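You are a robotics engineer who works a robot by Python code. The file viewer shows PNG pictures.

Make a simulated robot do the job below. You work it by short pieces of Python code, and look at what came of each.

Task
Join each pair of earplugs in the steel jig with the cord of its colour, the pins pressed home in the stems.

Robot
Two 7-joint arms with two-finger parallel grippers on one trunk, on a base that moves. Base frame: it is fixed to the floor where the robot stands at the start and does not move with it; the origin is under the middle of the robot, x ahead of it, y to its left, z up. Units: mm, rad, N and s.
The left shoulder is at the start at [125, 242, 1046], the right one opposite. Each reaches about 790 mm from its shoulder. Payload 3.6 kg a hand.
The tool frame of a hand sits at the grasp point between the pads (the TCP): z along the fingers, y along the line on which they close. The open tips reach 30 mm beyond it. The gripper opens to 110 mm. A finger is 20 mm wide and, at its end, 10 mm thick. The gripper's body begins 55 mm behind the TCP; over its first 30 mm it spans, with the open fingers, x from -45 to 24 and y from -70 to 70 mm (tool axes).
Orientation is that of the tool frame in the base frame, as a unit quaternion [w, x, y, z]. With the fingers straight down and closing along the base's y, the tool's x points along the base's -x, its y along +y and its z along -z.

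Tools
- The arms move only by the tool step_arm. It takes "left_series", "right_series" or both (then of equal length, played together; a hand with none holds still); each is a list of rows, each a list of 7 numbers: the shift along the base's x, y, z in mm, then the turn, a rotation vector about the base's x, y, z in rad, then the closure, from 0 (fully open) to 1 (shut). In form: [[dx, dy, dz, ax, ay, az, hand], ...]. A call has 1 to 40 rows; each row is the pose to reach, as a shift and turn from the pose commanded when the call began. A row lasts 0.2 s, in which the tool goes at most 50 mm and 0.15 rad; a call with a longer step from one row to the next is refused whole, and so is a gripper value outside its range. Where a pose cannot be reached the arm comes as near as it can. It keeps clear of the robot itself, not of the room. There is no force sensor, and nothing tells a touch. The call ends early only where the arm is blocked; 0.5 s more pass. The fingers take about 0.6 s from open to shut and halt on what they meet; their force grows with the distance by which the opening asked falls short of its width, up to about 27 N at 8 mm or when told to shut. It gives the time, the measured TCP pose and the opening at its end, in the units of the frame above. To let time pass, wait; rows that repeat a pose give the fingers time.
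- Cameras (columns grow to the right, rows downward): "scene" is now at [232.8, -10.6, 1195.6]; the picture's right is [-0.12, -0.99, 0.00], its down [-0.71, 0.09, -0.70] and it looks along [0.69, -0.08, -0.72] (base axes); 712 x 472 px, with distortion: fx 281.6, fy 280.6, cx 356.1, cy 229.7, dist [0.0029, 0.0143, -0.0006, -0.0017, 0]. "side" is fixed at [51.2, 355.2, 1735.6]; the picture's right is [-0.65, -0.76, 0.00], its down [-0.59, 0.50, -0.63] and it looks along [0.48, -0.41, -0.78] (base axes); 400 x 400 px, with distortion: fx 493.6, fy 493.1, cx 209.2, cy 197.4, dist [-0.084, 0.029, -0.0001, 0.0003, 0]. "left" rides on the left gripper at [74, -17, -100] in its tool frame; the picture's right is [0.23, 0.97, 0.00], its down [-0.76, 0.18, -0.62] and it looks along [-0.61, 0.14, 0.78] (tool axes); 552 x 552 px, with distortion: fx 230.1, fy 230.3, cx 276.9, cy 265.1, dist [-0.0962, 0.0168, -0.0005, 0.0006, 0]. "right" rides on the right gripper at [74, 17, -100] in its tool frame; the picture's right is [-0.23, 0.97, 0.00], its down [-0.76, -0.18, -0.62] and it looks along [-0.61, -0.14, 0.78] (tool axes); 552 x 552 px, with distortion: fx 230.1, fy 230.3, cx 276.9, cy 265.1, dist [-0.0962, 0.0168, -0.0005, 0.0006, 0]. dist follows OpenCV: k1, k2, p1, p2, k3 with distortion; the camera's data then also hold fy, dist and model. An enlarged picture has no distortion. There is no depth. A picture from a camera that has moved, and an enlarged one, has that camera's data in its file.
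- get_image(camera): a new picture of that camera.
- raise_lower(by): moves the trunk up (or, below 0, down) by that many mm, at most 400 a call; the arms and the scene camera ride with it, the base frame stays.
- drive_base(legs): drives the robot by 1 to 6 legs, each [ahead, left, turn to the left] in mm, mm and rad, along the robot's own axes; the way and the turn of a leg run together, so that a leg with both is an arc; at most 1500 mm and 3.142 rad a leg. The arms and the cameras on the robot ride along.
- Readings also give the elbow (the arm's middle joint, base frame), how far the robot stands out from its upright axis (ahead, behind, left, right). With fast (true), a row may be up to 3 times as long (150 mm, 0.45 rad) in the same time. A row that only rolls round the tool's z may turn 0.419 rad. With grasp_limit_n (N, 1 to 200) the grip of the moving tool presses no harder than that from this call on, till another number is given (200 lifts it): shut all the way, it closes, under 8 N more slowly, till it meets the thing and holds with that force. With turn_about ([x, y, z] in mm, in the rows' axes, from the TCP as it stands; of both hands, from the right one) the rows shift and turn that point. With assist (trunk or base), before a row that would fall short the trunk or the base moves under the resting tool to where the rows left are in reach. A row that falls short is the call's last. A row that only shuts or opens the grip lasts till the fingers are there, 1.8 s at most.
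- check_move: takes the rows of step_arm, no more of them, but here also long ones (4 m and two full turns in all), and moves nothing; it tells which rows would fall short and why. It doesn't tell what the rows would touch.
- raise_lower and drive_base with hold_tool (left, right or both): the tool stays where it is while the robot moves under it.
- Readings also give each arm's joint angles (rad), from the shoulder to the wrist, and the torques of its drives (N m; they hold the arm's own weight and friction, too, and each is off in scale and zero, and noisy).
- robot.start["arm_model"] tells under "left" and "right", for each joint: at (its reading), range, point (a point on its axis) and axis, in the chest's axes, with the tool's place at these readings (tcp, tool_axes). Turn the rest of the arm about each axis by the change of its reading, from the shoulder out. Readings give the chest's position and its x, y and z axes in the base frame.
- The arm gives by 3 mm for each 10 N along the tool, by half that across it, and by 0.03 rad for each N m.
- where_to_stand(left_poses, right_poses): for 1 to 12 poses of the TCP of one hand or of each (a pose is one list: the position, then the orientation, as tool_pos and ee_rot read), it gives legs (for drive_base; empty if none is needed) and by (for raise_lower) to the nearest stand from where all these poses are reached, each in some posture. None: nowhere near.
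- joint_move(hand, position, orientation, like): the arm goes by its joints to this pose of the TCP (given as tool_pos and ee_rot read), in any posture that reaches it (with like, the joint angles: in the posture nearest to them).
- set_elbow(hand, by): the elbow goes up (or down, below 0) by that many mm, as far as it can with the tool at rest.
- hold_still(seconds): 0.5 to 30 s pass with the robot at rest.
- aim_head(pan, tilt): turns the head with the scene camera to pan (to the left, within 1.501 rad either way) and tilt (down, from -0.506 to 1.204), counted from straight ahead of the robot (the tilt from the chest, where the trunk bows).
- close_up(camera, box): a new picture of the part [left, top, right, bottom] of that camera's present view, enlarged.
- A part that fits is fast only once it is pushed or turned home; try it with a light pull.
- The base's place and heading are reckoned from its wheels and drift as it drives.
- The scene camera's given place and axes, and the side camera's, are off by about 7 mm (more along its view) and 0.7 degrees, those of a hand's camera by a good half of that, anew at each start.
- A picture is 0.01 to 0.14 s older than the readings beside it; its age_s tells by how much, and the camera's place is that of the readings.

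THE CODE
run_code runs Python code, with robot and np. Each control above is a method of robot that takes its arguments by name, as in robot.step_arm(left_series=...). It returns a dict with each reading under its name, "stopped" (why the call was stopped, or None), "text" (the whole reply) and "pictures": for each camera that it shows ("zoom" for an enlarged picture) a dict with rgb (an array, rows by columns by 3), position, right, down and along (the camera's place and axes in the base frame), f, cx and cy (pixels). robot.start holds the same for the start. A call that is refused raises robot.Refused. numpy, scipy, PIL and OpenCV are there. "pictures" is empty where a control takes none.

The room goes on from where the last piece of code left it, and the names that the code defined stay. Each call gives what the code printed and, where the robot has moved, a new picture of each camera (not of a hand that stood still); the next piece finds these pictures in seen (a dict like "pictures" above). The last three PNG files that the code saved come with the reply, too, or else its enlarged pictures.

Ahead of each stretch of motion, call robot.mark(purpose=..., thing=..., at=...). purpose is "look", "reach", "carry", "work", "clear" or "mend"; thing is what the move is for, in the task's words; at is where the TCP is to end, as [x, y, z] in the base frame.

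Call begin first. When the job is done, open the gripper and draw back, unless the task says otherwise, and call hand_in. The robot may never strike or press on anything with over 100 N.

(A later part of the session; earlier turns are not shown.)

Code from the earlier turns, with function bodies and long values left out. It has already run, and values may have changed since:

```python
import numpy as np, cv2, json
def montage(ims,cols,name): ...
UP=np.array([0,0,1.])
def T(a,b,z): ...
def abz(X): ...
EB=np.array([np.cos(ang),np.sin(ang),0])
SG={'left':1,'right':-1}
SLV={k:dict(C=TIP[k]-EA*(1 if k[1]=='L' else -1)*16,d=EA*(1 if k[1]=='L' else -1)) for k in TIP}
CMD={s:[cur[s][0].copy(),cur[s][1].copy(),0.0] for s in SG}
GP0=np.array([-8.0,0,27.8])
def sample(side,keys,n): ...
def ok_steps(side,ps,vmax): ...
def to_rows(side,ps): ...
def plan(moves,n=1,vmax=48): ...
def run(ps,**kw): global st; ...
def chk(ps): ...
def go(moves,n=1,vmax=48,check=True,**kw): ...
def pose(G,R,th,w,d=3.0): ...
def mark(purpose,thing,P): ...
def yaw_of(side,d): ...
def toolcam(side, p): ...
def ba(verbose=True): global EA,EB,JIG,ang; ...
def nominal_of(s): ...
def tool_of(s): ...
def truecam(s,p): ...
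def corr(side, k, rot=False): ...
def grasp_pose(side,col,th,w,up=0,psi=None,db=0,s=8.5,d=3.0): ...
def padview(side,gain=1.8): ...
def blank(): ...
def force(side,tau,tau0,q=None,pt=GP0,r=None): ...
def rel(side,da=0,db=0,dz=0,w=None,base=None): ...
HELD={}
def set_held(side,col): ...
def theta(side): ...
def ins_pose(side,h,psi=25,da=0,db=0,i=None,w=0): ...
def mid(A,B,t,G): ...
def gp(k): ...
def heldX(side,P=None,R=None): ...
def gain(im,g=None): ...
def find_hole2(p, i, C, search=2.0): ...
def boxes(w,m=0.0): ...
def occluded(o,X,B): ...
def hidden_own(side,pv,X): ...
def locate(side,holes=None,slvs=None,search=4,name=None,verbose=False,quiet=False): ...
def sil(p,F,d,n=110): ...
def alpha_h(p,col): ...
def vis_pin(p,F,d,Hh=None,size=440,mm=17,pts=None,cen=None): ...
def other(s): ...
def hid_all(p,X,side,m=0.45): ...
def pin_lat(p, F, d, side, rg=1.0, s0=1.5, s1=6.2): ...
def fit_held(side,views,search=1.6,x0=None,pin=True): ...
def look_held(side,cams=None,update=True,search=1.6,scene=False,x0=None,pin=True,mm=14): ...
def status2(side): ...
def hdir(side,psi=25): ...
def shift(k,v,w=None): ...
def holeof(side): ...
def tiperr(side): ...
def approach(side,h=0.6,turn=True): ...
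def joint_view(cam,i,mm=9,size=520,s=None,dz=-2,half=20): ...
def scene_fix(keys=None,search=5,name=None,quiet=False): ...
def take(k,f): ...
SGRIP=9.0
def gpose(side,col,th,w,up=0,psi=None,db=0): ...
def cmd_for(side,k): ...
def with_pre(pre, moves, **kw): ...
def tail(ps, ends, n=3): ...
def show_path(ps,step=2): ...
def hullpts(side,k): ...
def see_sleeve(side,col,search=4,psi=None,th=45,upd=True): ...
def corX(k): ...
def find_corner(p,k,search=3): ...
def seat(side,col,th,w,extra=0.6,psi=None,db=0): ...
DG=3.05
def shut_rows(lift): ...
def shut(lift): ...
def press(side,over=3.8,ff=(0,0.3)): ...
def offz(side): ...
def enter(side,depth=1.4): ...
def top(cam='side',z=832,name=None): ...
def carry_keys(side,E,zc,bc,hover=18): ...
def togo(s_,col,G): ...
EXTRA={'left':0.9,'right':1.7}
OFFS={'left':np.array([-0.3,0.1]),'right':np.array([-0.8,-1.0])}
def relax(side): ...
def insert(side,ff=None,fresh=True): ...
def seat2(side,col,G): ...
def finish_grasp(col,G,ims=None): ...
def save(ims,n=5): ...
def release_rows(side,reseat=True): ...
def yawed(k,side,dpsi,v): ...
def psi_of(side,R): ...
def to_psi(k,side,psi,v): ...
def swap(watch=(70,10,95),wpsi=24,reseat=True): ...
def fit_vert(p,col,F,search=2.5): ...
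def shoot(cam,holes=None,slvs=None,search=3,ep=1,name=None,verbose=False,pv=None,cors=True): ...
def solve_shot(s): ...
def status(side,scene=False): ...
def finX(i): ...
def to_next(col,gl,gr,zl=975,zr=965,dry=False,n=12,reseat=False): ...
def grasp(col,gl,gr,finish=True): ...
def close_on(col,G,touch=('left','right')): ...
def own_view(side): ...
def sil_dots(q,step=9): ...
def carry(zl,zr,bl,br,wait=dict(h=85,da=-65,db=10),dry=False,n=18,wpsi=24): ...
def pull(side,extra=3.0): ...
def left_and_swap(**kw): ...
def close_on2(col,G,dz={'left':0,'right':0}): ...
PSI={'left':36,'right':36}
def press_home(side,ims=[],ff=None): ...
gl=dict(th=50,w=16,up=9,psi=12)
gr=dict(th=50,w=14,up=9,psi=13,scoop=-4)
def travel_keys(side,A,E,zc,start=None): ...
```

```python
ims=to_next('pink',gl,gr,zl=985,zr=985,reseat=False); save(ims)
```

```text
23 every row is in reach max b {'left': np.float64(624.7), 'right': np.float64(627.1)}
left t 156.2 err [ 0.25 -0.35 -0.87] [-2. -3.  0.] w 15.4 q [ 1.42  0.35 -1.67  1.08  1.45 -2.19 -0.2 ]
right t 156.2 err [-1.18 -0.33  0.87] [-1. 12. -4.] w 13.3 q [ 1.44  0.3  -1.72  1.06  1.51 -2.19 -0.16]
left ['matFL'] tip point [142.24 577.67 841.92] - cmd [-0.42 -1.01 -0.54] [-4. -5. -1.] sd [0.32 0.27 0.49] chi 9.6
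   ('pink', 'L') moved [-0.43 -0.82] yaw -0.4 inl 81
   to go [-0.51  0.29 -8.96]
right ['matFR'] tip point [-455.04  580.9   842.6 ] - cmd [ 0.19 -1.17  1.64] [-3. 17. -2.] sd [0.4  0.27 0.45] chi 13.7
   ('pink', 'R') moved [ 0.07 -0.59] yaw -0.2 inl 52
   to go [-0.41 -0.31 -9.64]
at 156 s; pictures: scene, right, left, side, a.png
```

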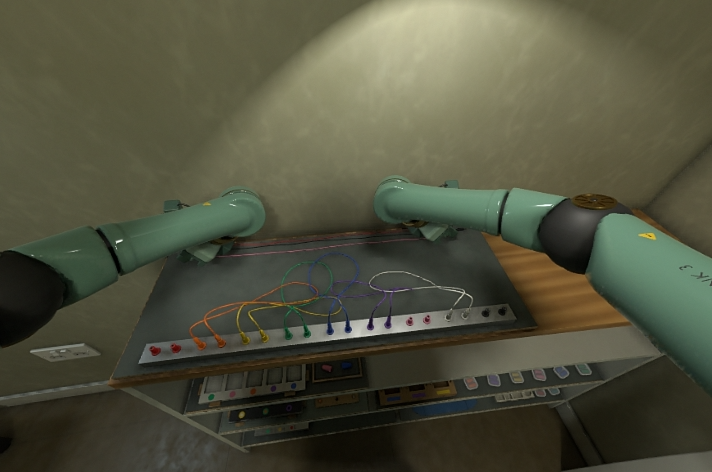

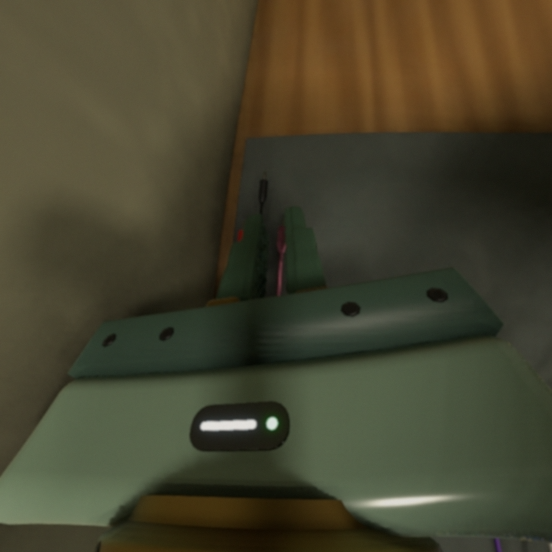

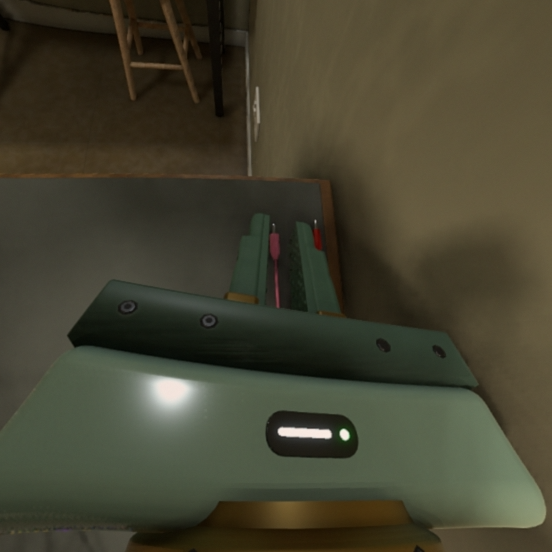

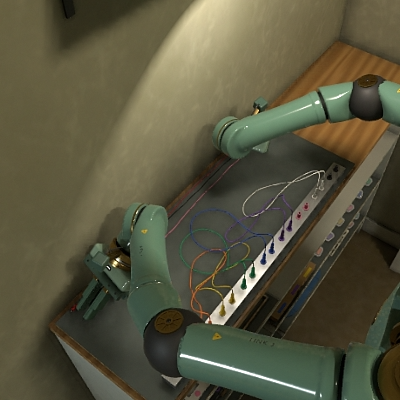

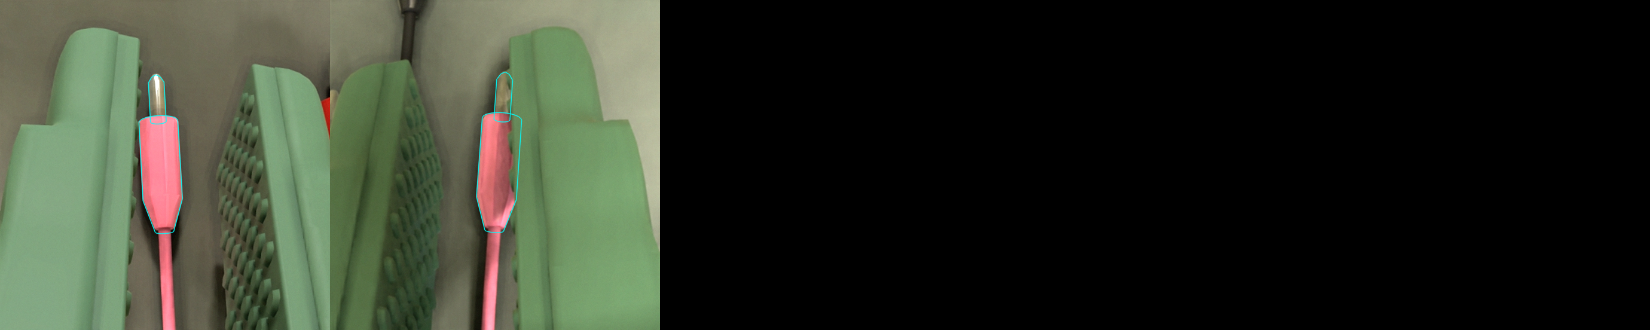

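```python
print(EXTRA)
ok,ims=grasp('pink',gl,gr,finish=False); save(ims)
```

```text
{'left': 0.9, 'right': 1.7}
left t 157.7 err [ 0.33 -0.11  0.66] [-5.  5. -2.] w 15.4 q [ 1.4   0.33 -1.68  1.04  1.42 -2.16 -0.21]
right t 157.7 err [-0.83 -0.98  3.92] [-4.  8. -4.] w 13.3 q [ 1.42  0.29 -1.73  1.06  1.49 -2.19 -0.15]
left force [0.1  0.17 3.77]
right force [0.1  1.75 5.12]
left ['redL', 'matFL'] tip point [141.99 578.49 833.04] - cmd [-0.16 -0.48  0.44] [-6.  2. -2.] sd [0.21 0.23 0.42] chi 13.1
   ('pink', 'L') moved [0.12 0.6 ] yaw 0.1 inl 78
   to go [-0.14  0.07 -0.08]
right ['matFR'] tip point [-456.37  576.42  832.51] - cmd [ 0.18 -1.44  2.86] [-6. 12. -0.] sd [0.41 0.28 0.44] chi 7.3
   ('pink', 'R') moved [-0.15 -1.97] yaw -2.4 inl 82
   to go [0.71 2.   0.45]
at 158 s; pictures: scene, right, left, side, a.png
```

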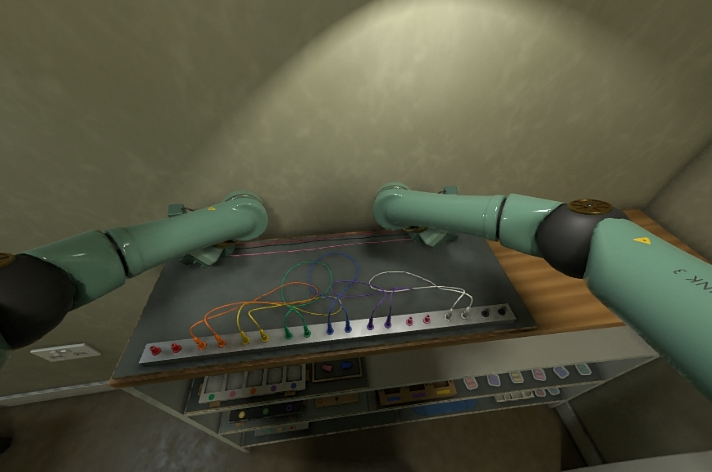

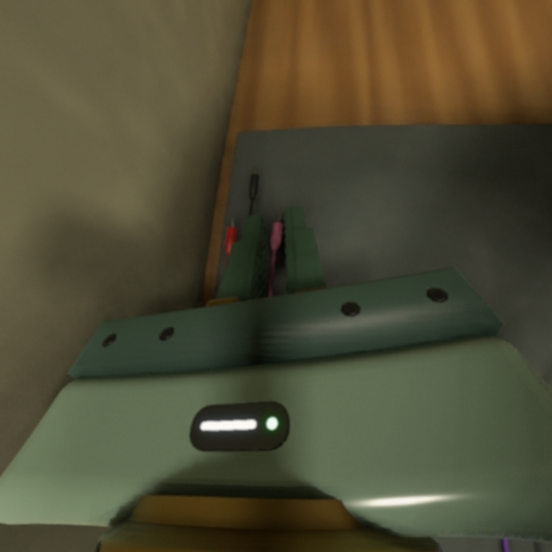

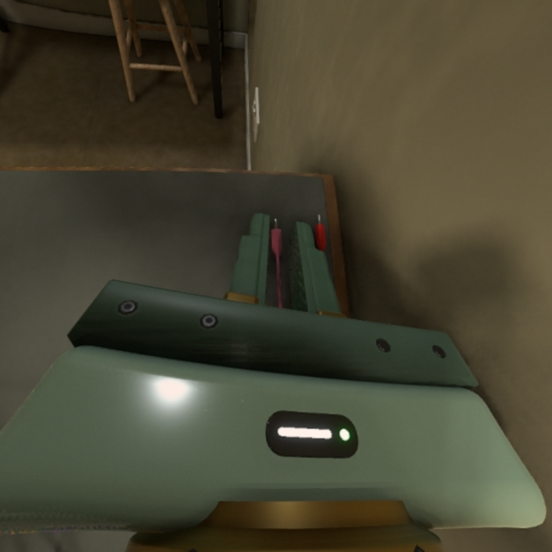

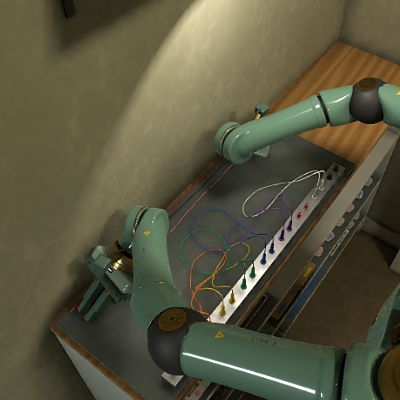

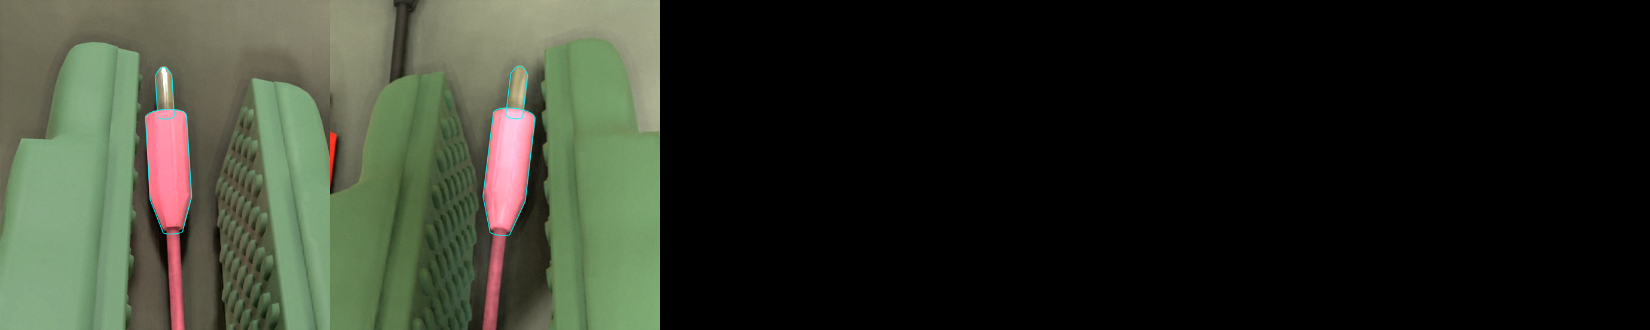

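```python
print(close_on('pink',{'left':gl,'right':gr}))
save([own_view('left'),own_view('right')])
```

```text
left held F [-2.01  0.   34.87] theta 50.4
right held F [-2.08  0.   34.78] theta 50.3
left t 158.2 err [ 0.04 -0.17  0.76] [-5. -3. -3.] w 5.2 q [ 1.4   0.33 -1.68  1.04  1.42 -2.15 -0.22]
right t 158.2 err [-0.22 -0.95  3.42] [-7.  3. -2.] w 5.2 q [ 1.42  0.29 -1.73  1.05  1.48 -2.19 -0.15]
True
at 158 s; pictures: scene, right, left, side, a.png
```

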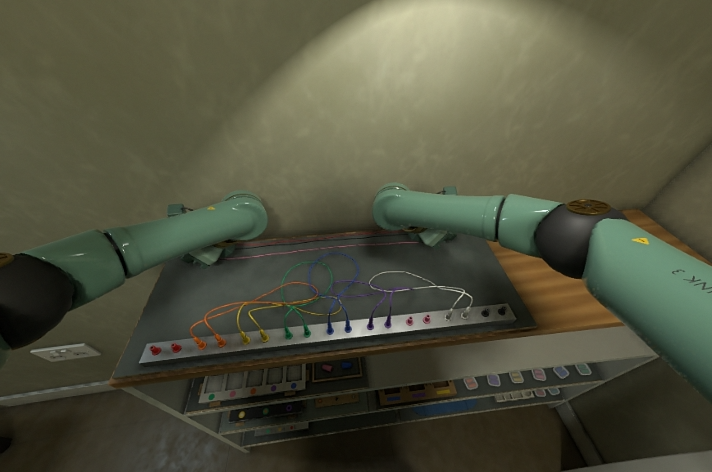

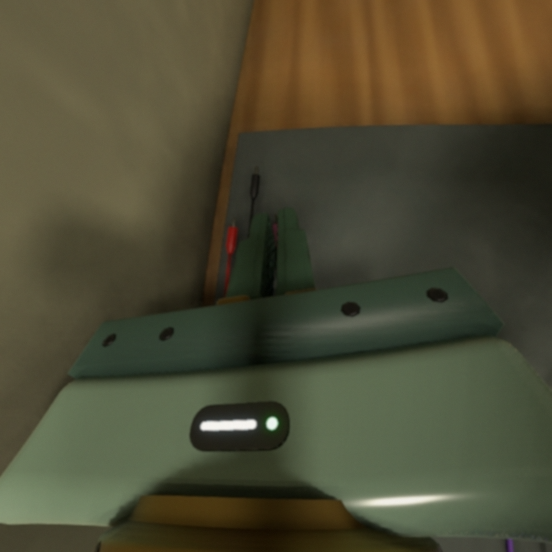

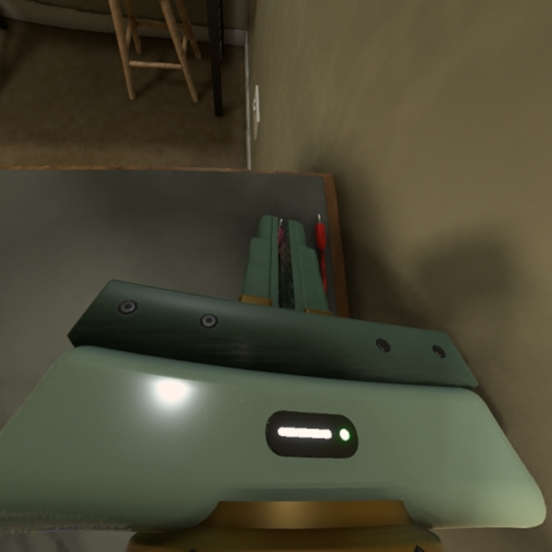

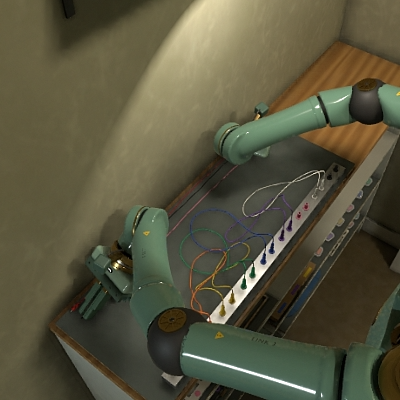

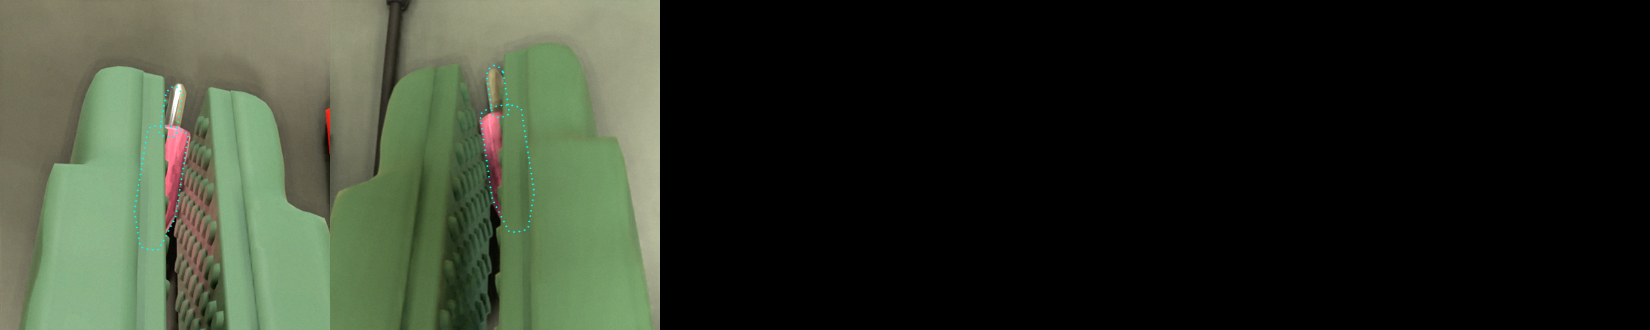

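```python
HELD['right']['F']=HELD['right']['F']-1.2*HELD['right']['d']
PSI={'left':36,'right':36}
carry(985,985,520,530,dry=True)
```

```text
26 every row is in reach max b {'left': np.float64(625.2), 'right': np.float64(622.9)} span grows by 0.0
0 (array([142., 579., 846.]), 'maxb', np.float64(625.0)) (array([-457.,  578.,  840.]), 'maxb', np.float64(623.0))
3 (array([126., 554., 928.]), 'maxb', np.float64(600.0)) (array([-446.,  567.,  902.]), 'maxb', np.float64(613.0))
6 (array([ 65., 541., 966.]), 'maxb', np.float64(588.0)) (array([-432.,  543.,  943.]), 'maxb', np.float64(589.0))
9 (array([-35., 525., 984.]), 'maxb', np.float64(570.0)) (array([-427.,  518.,  965.]), 'maxb', np.float64(565.0))
12 (array([-132.,  503.,  985.]), 'maxb', np.float64(543.0)) (array([-422.,  491.,  980.]), 'maxb', np.float64(538.0))
15 (array([-228.,  479.,  985.]), 'maxb', np.float64(512.0)) (array([-416.,  460.,  985.]), 'maxb', np.float64(505.0))
18 (array([-291.,  403.,  975.]), 'maxb', np.float64(429.0)) (array([-408.,  423.,  980.]), 'maxb', np.float64(464.0))
21 (array([-301.,  365.,  919.]), 'maxb', np.float64(387.0)) (array([-400.,  382.,  966.]), 'maxb', np.float64(418.0))
24 (array([-301.,  365.,  887.]), 'maxb', np.float64(387.0)) (array([-398.,  376.,  963.]), 'maxb', np.float64(411.0))
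at 158 s; pictures: scene, side
```

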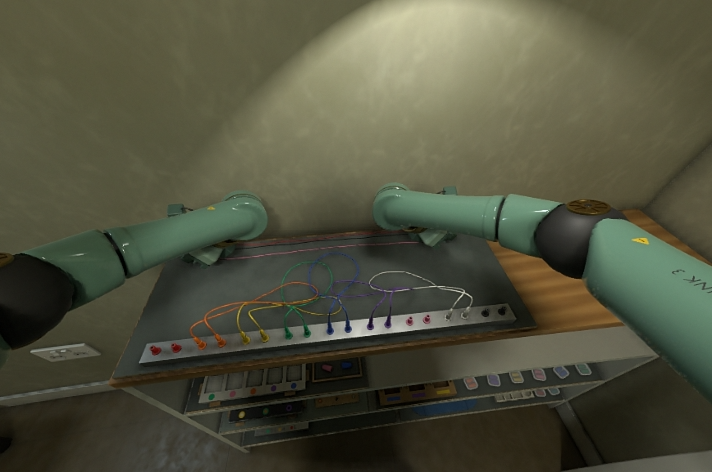

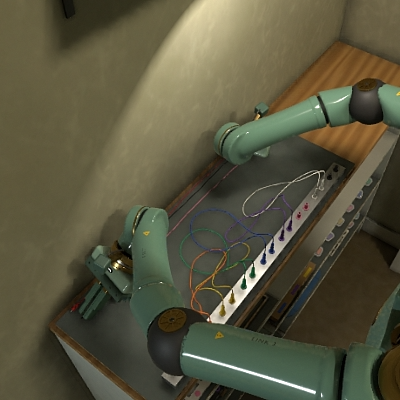

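```python
ims=carry(985,985,520,530); save(ims)
```

```text
26 every row is in reach max b {'left': np.float64(625.2), 'right': np.float64(622.9)} span grows by 0.0
left t 163.7 err [-0.55 -0.74 -1.08] [2. 2. 2.] w 5.1 q [ 1.17  0.19 -1.52  2.    0.98 -1.5   1.28]
right t 163.7 err [ 0.15 -1.    0.67] [-3.  9. -6.] w 5.2 q [ 1.13  1.47 -1.14  2.29  1.97 -0.99 -0.18]
left [13, 16, 17, 's9', 's10', 's11', 's14', 's15'] tip point [-301.6   365.87  883.03] - cmd [-0.34  0.71 -1.7 ] [3. 2. 5.] sd [0.17 0.18 0.13] chi 11.2
right [13, 16] tip point [-398.5   375.15  964.73] - cmd [-0.2  -0.99  1.82] [-7.  7. -8.] sd [0.12 0.2  0.26] chi 7.4
left in hand: along -0.37 out 1.07 y -0.02 pitch 0.024 yaw -0.006 pts [7, 69] pin [(np.float64(-0.3), 1, 0.12), (np.float64(0.02), 2, 0.3)]
   tip - hole [ 1.32 -0.45  3.18] lean (a,b) [ 18. -25.] theta 49.0
at 164 s; pictures: scene, right, left, side, a.png
```

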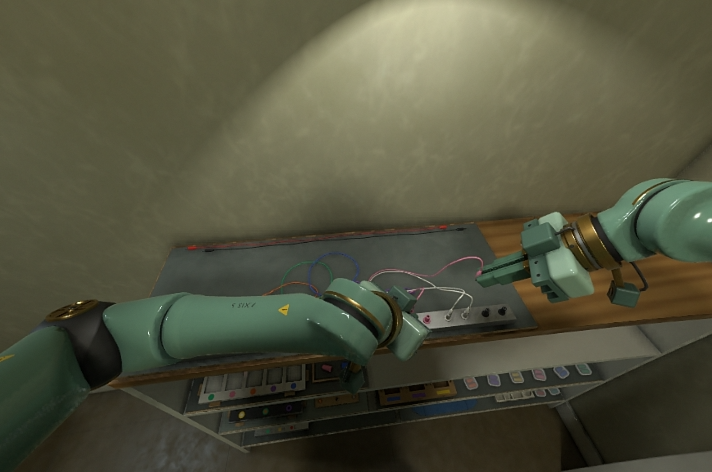

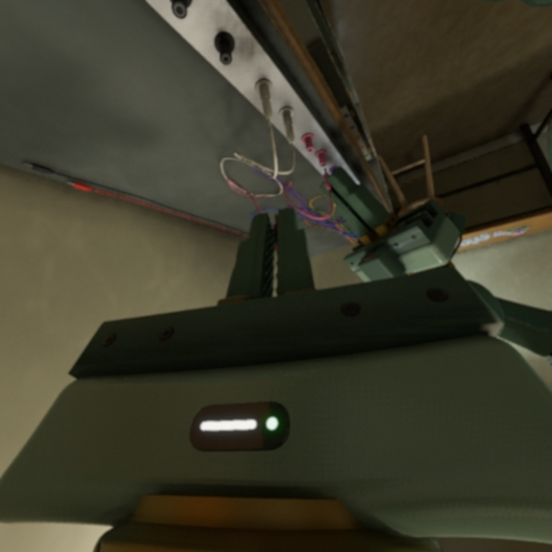

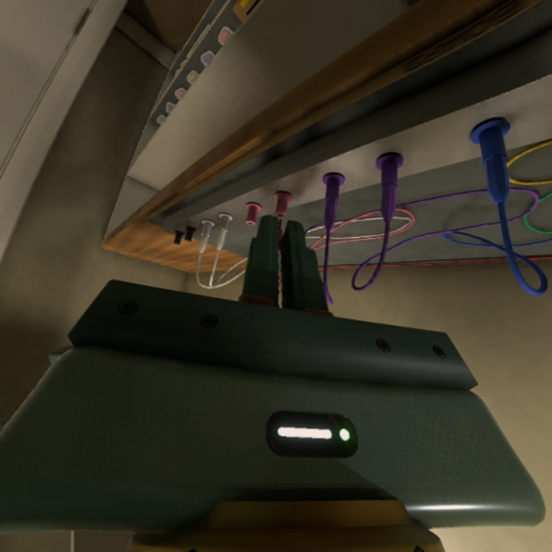

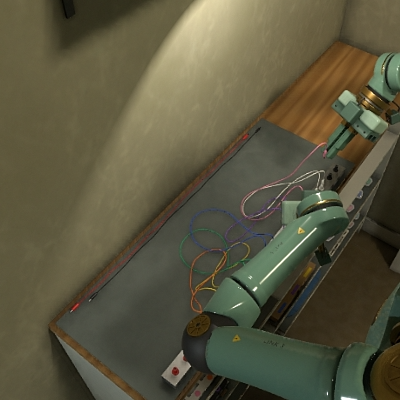

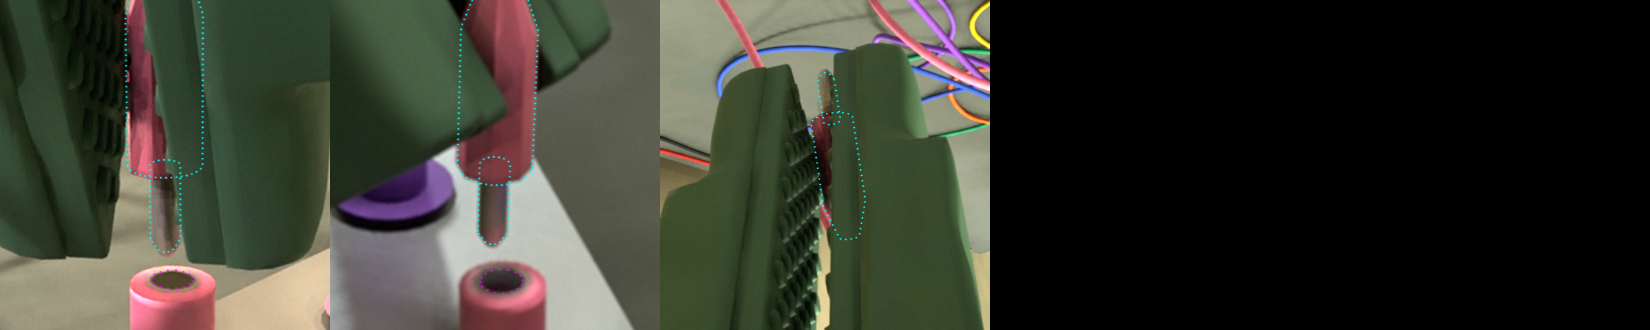

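```python
look_held('left')
left_and_swap()
```

```text
left in hand: along -0.02 out 0.04 y 0.01 pitch -0.004 yaw -0.001 pts [6, 69] pin [(np.float64(-0.11), 1, 0.1), (np.float64(0.02), 2, 0.3)]
   tip - hole [ 1.3  -0.44  3.2 ] lean (a,b) [ 15. -23.] theta 49.2
left t 164.8 err [-0.24 -0.82  0.5 ] [-2. -2.  4.] w 5.1 q [ 1.15  0.19 -1.53  2.    0.92 -1.48  1.27]
   force [0.99 0.15 1.85]
left [13, 16, 17, 's9', 's10', 's11', 's14', 's15'] tip point [-302.54  365.74  879.13] - cmd [-0.19  0.04 -0.13] [-2. -1.  6.] sd [0.19 0.19 0.12] chi 20.5
right [13, 16] tip point [-398.5   375.13  964.77] - cmd [-0.2  -1.02  1.86] [-7.  7. -8.] sd [0.12 0.2  0.25] chi 6.9
left in hand: along -0.04 out -0.12 y 0.01 pitch -0.001 yaw 0.000 pts [6, 69] pin [(np.float64(-0.09), 1, 0.13), (np.float64(0.02), 2, 0.25)]
   tip - hole [-0.03 -0.02 -0.7 ] lean (a,b) [-3.  5.] theta 49.2
left t 166.2 err [-1.47 -1.19  5.  ] [-6. -7.  3.] w 5.1 q [ 1.12  0.2  -1.54  1.99  0.88 -1.44  1.26]
   force [ 2.51 -1.08 13.01]
left [13, 16, 's9', 's10', 's11', 's14', 's15'] tip point [-303.12  366.03  870.95] - cmd [-0.8   0.11  4.08] [ -9. -10.   5.] sd [0.16 0.17 0.09] chi 7.7
   tip - hole [-0.77  0.39 -8.89]
   deflection 4.52
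left t 167.1 err [-1.58 -1.12 -1.12] [ 2. -1.  1.] w 5.1 q [ 1.13  0.2  -1.53  1.99  0.9  -1.45  1.26]
left [13, 16, 's9', 's10', 's11', 's14', 's15'] tip point [-303.03  366.08  870.91] - cmd [-0.72  0.16 -2.37] [ 2. -1.  4.] sd [0.16 0.17 0.1 ] chi 10.0
   tip - hole [-0.52  0.26 -8.92]
   pull force [ 0.63 -0.35 -0.37] rose by -0.03
True
left t 170.0 err [-0.36 -0.96 -1.58] [-0. -1.  4.] w 11.8 q [ 1.33  0.47 -1.36  2.2   1.33 -1.37  0.92]
right t 170.0 err [-1.23 -1.5   1.65] [-1.  8. -7.] w 5.2 q [ 0.93  1.25 -1.25  2.4   1.15 -0.91  0.53]
right [13, 16, 's15', 's14', 's11', 's9'] tip point [-333.86  364.89  882.7 ] - cmd [-1.06 -1.37  1.59] [-2. 10. -5.] sd [0.06 0.1  0.07] chi 10.6
left [13, 's10'] tip point [-231.28  376.02  965.78] - cmd [ 1.03  0.1  -1.36] [-2.  0.  6.] sd [0.47 0.27 0.37] chi 9.1
right in hand: along 0.11 out 0.26 y -0.02 pitch 0.026 yaw 0.004 pts [6, 74] pin [(np.float64(0.06), 1, 0.08), (np.float64(-0.02), 2, 0.11)]
   tip - hole [-0.78 -0.88  3.69] lean (a,b) [-18. -23.] theta 48.8
at 170 s; pictures: scene, right, left, side, a.png
```

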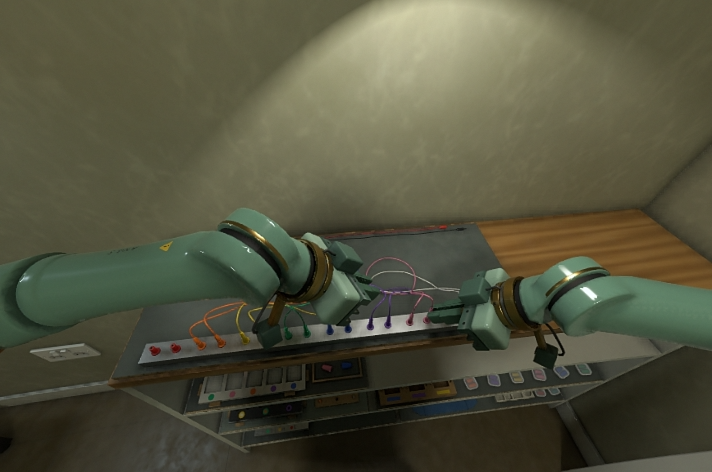

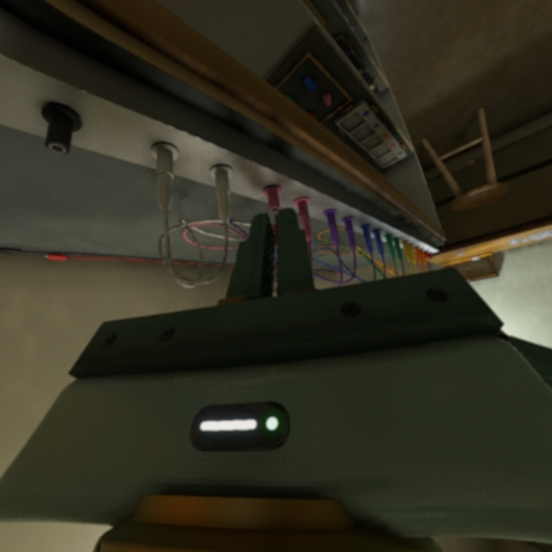

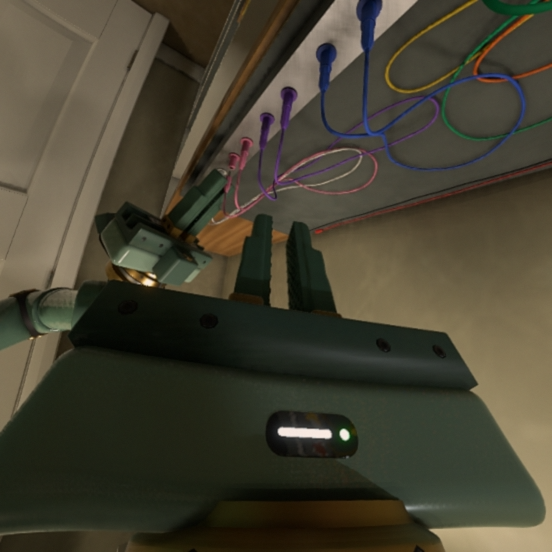

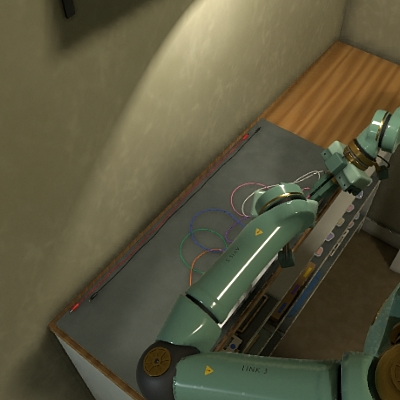

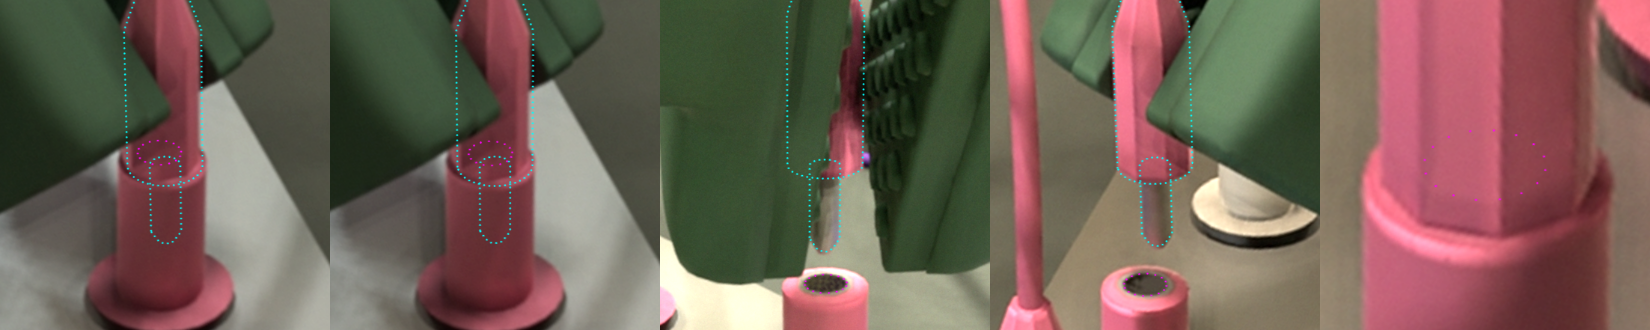

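```python
ok,ims=insert('right'); print(ok); save(ims[-4:]+[joint_view('left',13,5,400,dz=0)])
```

```text
right t 171.1 err [-0.74 -1.66  1.19] [-2. 14. -4.] w 5.2 q [ 0.89  1.25 -1.25  2.39  1.07 -0.84  0.51]
   force [-0.87  0.4   2.86]
right [16, 's14', 's11', 's9'] tip point [-333.36  365.31  877.24] - cmd [-0.83 -1.17  2.1 ] [-4. 14. -4.] sd [0.06 0.25 0.15] chi 6.9
left ['s10', 's12'] tip point [-231.38  375.58  965.9 ] - cmd [ 0.94 -0.34 -1.24] [-2.  0.  6.] sd [0.46 0.33 0.4 ] chi 8.4
right in hand: along -0.04 out 0.22 y 0.01 pitch 0.008 yaw -0.002 pts [6, 73] pin [(np.float64(0.06), 1, 0.1), (np.float64(-0.02), 2, 0.14)]
   tip - hole [-0.21 -0.26 -1.75] lean (a,b) [-3. -2.] theta 48.3
right t 172.3 err [-0.97 -2.42  6.74] [-7. 18. -3.] w 5.2 q [ 0.91  1.25 -1.29  2.37  1.04 -0.81  0.51]
   force [-4.14 -3.37 11.82]
right [16, 's11', 's9'] tip point [-333.12  366.05  870.09] - cmd [-0.8  -1.29  6.3 ] [-10.  18.  -4.] sd [0.06 0.31 0.16] chi 17.0
   tip - hole [ 0.1   0.58 -8.91]
   deflection 4.49
right t 173.0 err [-0.82 -2.18  0.45] [ 1. 10. -2.] w 5.2 q [ 0.92  1.25 -1.29  2.38  1.06 -0.83  0.52]
right [16, 's14', 's11', 's9'] tip point [-332.98  365.8   870.28] - cmd [-0.67 -1.54 -0.1 ] [ 0. 12. -4.] sd [0.06 0.25 0.14] chi 7.1
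   tip - hole [ 0.13  0.17 -8.71]
   pull force [-0.87 -1.22 -0.16] rose by 0.2
True
at 173 s; pictures: scene, right, side, a.png
```

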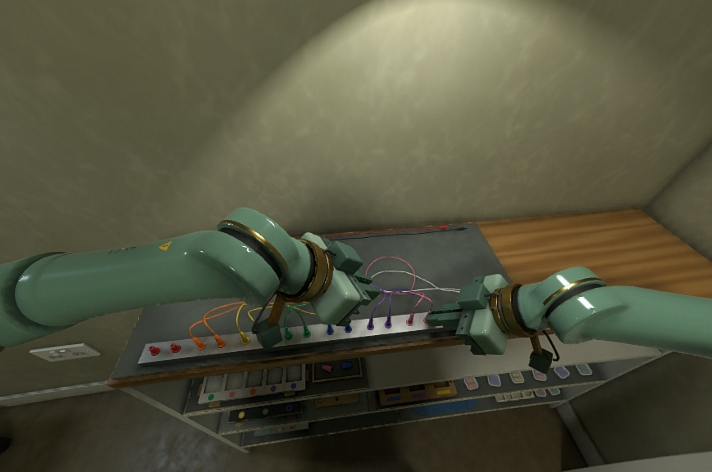

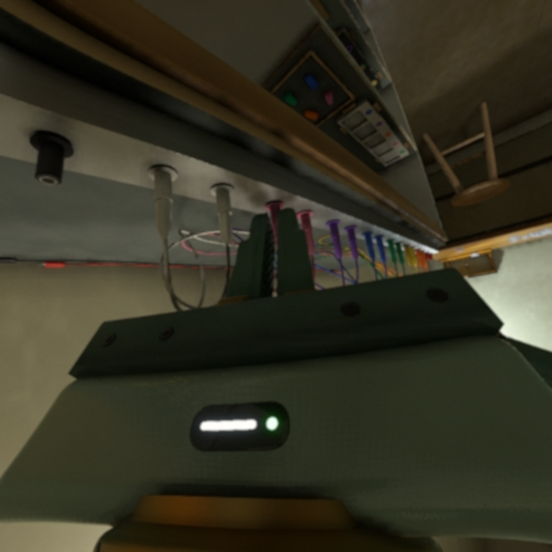

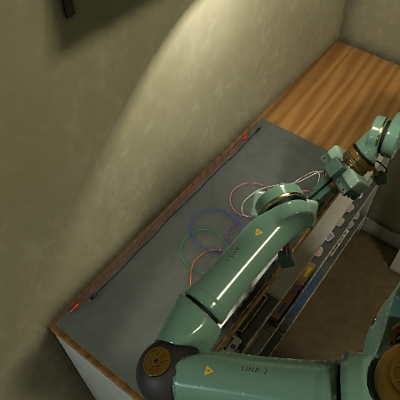

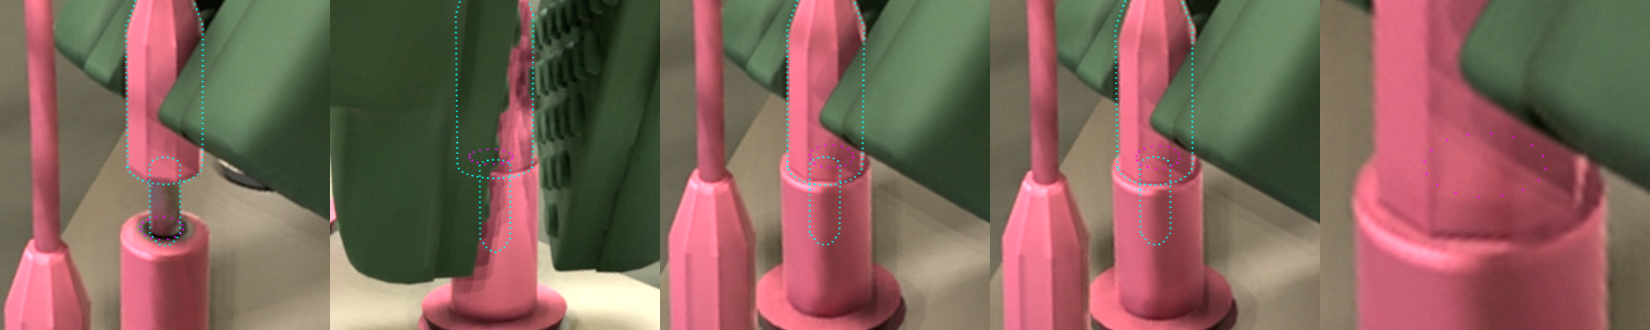

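```python
def yrob(R): return -R[:,1]*np.sign(R[:,1]@EB)
def gpose(side,col,th,w,up=0,psi=None,db=0,s=None,gap=None):
    k=grasp_pose(side,col,th,w,up=up,psi=psi,db=db,s=SGRIP if s is None else s,d=DG)
    return k if gap is None else shift(k,yrob(k[1])*(w/2-3.25-gap))
for col,Ws in(('black',(52,60,66)),('red',(70,76,84,90))):
  for th in (45,50):
    for psi in (2,5,8):
      print(col,th,psi,[(W,np.array([abz(x) for x in hullpts('left',gpose('left',col,th,W,psi=psi,gap=2.2,s=11))])[:,1].round(1)[[*range(16)]].reshape(4,4).max(1)[[0,1,2,3]].tolist()) for W in Ws])
```

```text
black 45 2 [(52, [631.1, 632.3, 614.5, 618.3]), (60, [627.1, 628.3, 614.5, 618.3]), (66, [624.1, 625.3, 614.5, 618.3])]
black 45 5 [(52, [627.3, 630.3, 615.2, 617.9]), (60, [623.3, 626.3, 615.2, 617.9]), (66, [620.3, 623.3, 615.2, 617.9])]
black 45 8 [(52, [623.5, 628.2, 615.9, 617.5]), (60, [619.5, 624.2, 615.9, 617.5]), (66, [616.5, 621.3, 615.9, 617.5])]
black 50 2 [(52, [630.9, 632.0, 614.5, 618.2]), (60, [626.9, 628.0, 614.5, 618.2]), (66, [623.9, 625.0, 614.5, 618.2])]
black 50 5 [(52, [627.0, 629.6, 615.1, 617.7]), (60, [623.0, 625.7, 615.1, 617.7]), (66, [620.0, 622.7, 615.1, 617.7])]
black 50 8 [(52, [622.9, 627.2, 615.7, 617.1]), (60, [618.9, 623.2, 615.7, 617.1]), (66, [616.0, 620.3, 615.7, 617.1])]
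red 45 2 [(70, [634.2, 635.4, 626.6, 630.4]), (76, [631.2, 632.4, 626.6, 630.4]), (84, [627.2, 628.4, 626.6, 630.4]), (90, [624.2, 625.4, 626.6, 630.4])]
red 45 5 [(70, [630.4, 633.4, 627.3, 630.0]), (76, [627.5, 630.4, 627.3, 630.0]), (84, [623.5, 626.4, 627.3, 630.0]), (90, [620.5, 623.4, 627.3, 630.0])]
red 45 8 [(70, [626.6, 631.4, 628.0, 629.6]), (76, [623.7, 628.4, 628.0, 629.6]), (84, [619.7, 624.4, 628.0, 629.6]), (90, [616.7, 621.5, 628.0, 629.6])]
red 50 2 [(70, [634.0, 635.1, 626.6, 630.3]), (76, [631.0, 632.1, 626.6, 630.3]), (84, [627.0, 628.1, 626.6, 630.3]), (90, [624.1, 625.1, 626.6, 630.3])]
red 50 5 [(70, [630.1, 632.8, 627.2, 629.8]), (76, [627.1, 629.8, 627.2, 629.8]), (84, [623.1, 625.8, 627.2, 629.8]), (90, [620.1, 622.8, 627.2, 629.8])]
red 50 8 [(70, [626.1, 630.4, 627.8, 629.1]), (76, [623.1, 627.4, 627.8, 629.1]), (84, [619.1, 623.4, 627.8, 629.1]), (90, [616.2, 620.5, 627.8, 629.1])]
at 173 s; pictures: none, as the robot has not moved
```

```python
def fake_check(col,th,psiL,psiR,wait=dict(h=85,da=-65,db=10),wpsi=24,watch=(70,10,95)):
    keep=dict(HELD); t=np.radians(th); d=np.array([np.cos(t),0,np.sin(t)])
    try:
        out={}
        for s in SG:
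            k=gpose(s,col,th,0,psi=5,db=-25); F=k[1].T@(SLV[col,s[0].upper()]['C']-25*EB+8*SLV[col,s[0].upper()]['d']-k[0]); F[1]=0
            HELD[s]=dict(col=col,F=F,d=d); A=CMD[s]
            up=shift(A,UP*40); m=mid(A,k,0.5,(gp(A)+gp(k))/2*[1,1,0]+[0,0,980])
            I=ins_pose(s,-12,psi=psiL if s=='left' else psiR); I0=ins_pose(s,40,psi=psiL if s=='left' else psiR); m2=mid(k,I0,0.6,(gp(k)+gp(I))/2*[1,1,0]+[0,0,985])
            if s=='left': out[s]=[A,m,shift(k,UP*40),k,shift(k,UP*60),m2,I0,I,to_psi(I,s,wpsi,T(*watch)+UP*3)]
            else: Wt=ins_pose(s,psi=wpsi,**wait); out[s]=[up,m,shift(k,UP*40),k,shift(k,UP*60),m2,Wt,I0,I]
        for s in SG: print(col,th,s,chk({s:out[s]}))
    finally: HELD.clear(); HELD.update(keep)
for th in (45,50): fake_check('black',th,36,25); fake_check('red',th,25,36)
```

```text
black 45 left left hand would fall short: row 7, 8 (row 7: the arm would meet the other arm; short by 43.0 mm and 0.087 rad; another posture of the arm reaches the last pose; with assist the robot looks for a place from which the rows are in reach)
black 45 right every row is in reach
red 45 left every row is in reach
red 45 right right hand would fall short: row 7, 8, 9 (row 7: the arm would meet the other arm; short by 147.0 mm and 0.419 rad; the last pose is in reach with the trunk moved by 50.0 mm; with assist the robot looks for a place from which the rows are in reach)
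black 50 left left hand would fall short: row 7, 8, 9 (row 7: the arm would meet the other arm; short by 46.0 mm and 0.105 rad; another posture of the arm reaches the last pose; with assist the robot looks for a place from which the rows are in reach)
black 50 right every row is in reach
red 50 left every row is in reach
red 50 right right hand would fall short: row 7, 8, 9 (row 7: the arm would meet the other arm; short by 146.0 mm and 0.419 rad; the last pose is in reach with the trunk moved by 100.0 mm; with assist the robot looks for a place from which the rows are in reach)
at 173 s; pictures: scene, side
```

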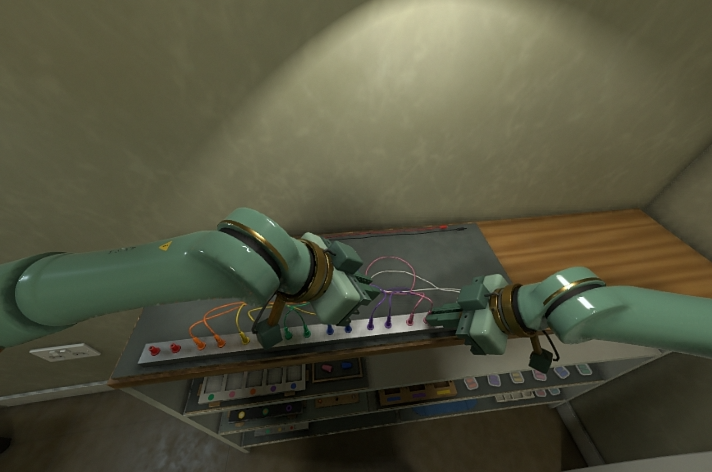

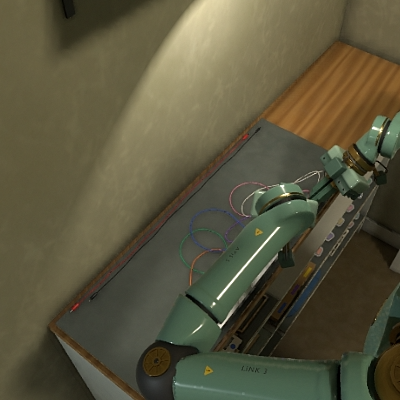

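```python
def fake_check(col,th,psiL,psiR,wait=dict(h=85,da=-65,db=10),wpsi=24,watch=(70,10,95)):
    keep=dict(HELD); t=np.radians(th); d=np.array([np.cos(t),0,np.sin(t)])
    try:
        out={}
        for s in SG:
            k=gpose(s,col,th,0,psi=5,db=-25); F=k[1].T@(SLV[col,s[0].upper()]['C']-25*EB+8*SLV[col,s[0].upper()]['d']-k[0]); F[1]=0
            HELD[s]=dict(col=col,F=F,d=d); A=CMD[s]
            up=shift(A,UP*40); m=mid(A,k,0.5,(gp(A)+gp(k))/2*[1,1,0]+[0,0,980])
            I=ins_pose(s,-12,psi=psiL if s=='left' else psiR); I0=ins_pose(s,40,psi=psiL if s=='left' else psiR); m2=mid(k,I0,0.6,(gp(k)+gp(I))/2*[1,1,0]+[0,0,985])
            if s=='left': Wc=to_psi(I,s,wpsi,T(*watch)+UP*3); out[s]=[A,m,shift(k,UP*40),k,shift(k,UP*60),m2,I0,I,Wc,Wc,Wc]
            else: Wt=ins_pose(s,psi=wpsi,**wait); out[s]=[up,m,shift(k,UP*40),k,shift(k,UP*60),m2,Wt,Wt,Wt,I0,I]
        print(col,th,chk(out))
    finally: HELD.clear(); HELD.update(keep)
for th in (45,50): fake_check('black',th,36,25); fake_check('red',th,25,36)
```

```text
black 45 every row is in reach
red 45 every row is in reach
black 50 every row is in reach
red 50 every row is in reach
at 173 s; pictures: scene, side
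```

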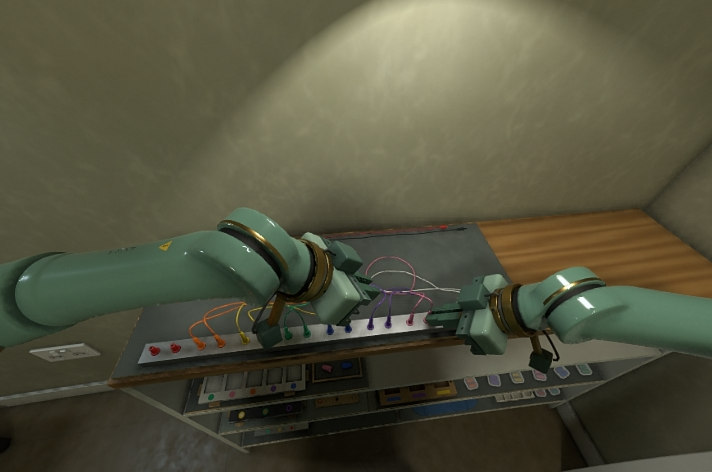

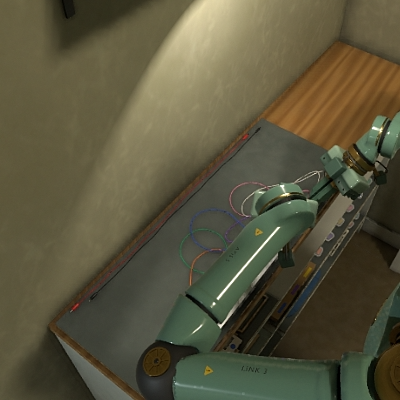

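```python
gl=dict(th=45,w=62,up=10,psi=4,gap=2.2,s=10.5); gr=dict(gl)
out=scene_fix([('black','R'),('red','R')],name='a.png')
to_next('black',gl,gr,zl=985,zr=985,reseat=False,dry=True)
```

```text
scene [0, 1, 'matFR', 'matNL'] [-0.13  0.16 -0.18] chi 3.2
('black', 'R') moved [ 0.14 -0.71] yaw 1.0 inl 70
('red', 'R') moved [ 0.09 -0.4 ] yaw 0.2 inl 79
21 every row is in reach max b {'left': np.float64(626.1), 'right': np.float64(627.3)}
0 (array([-232.,  376.,  967.]), 'maxb', np.float64(410.0)) (array([-332.,  367.,  869.]), 'maxb', np.float64(388.0))
3 (array([-202.,  390.,  975.]), 'maxb', np.float64(428.0)) (array([-345.,  357.,  916.]), 'maxb', np.float64(384.0))
6 (array([-126.,  430.,  984.]), 'maxb', np.float64(475.0)) (array([-384.,  404.,  971.]), 'maxb', np.float64(447.0))
9 (array([-49., 472., 985.]), 'maxb', np.float64(523.0)) (array([-409.,  449.,  974.]), 'maxb', np.float64(499.0))
12 (array([ 36., 523., 966.]), 'maxb', np.float64(575.0)) (array([-437.,  497.,  973.]), 'maxb', np.float64(550.0))
15 (array([ 94., 562., 917.]), 'maxb', np.float64(615.0)) (array([-475.,  551.,  906.]), 'maxb', np.float64(604.0))
18 (array([107., 573., 856.]), 'maxb', np.float64(626.0)) (array([-491.,  574.,  854.]), 'maxb', np.float64(627.0))
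at 173 s; pictures: scene, side, a.png
```

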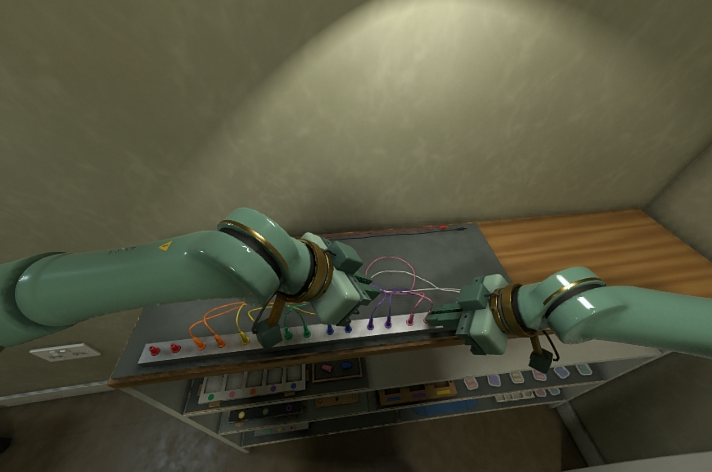

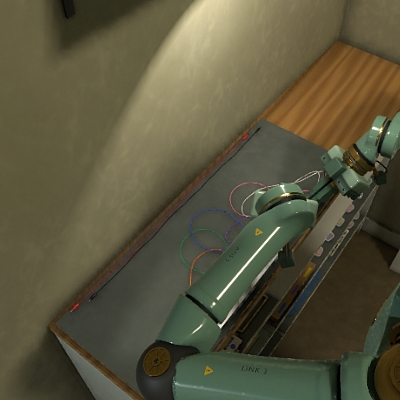

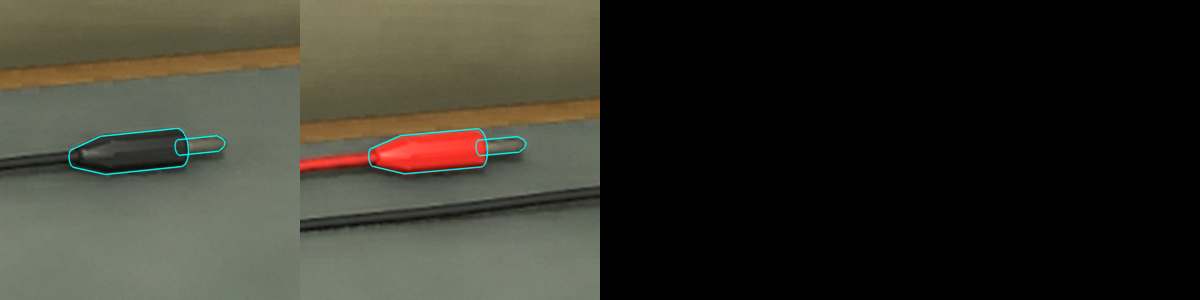

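```python
ims=to_next('black',gl,gr,zl=985,zr=985,reseat=False); montage(ims,2,'a.png')
```

```text
21 every row is in reach max b {'left': np.float64(626.1), 'right': np.float64(627.3)}
left t 177.5 err [ 0.3  -0.71 -0.3 ] [ 3. -5. -1.] w 61.9 q [ 1.52  0.24 -1.83  0.96  1.73 -2.15 -0.1 ]
right t 177.5 err [-1.83 -0.88  0.93] [-5. 12. -2.] w 61.9 q [ 1.45  0.38 -1.66  1.03  1.6  -2.2  -0.13]
left ['redL', 'matFL'] tip point [107.76 572.34 842.25] - cmd [ 0.89 -0.17 -1.23] [ 2. -5. -0.] sd [0.25 0.22 0.42] chi 9.9
   ('black', 'L') moved [1.91 3.5 ] yaw -0.1 inl 54
   to go [ 0.24 29.26 -9.27]
right ['matFR'] tip point [-491.79  572.47  843.57] - cmd [-0.29 -1.28  1.59] [-3. 13. -3.] sd [0.31 0.26 0.5 ] chi 1.8
   ('black', 'R') moved [-2.14  2.99] yaw 0.4 inl 55
   to go [ -1.87  28.86 -10.59]
at 178 s; pictures: scene, right, left, side, a.png
```

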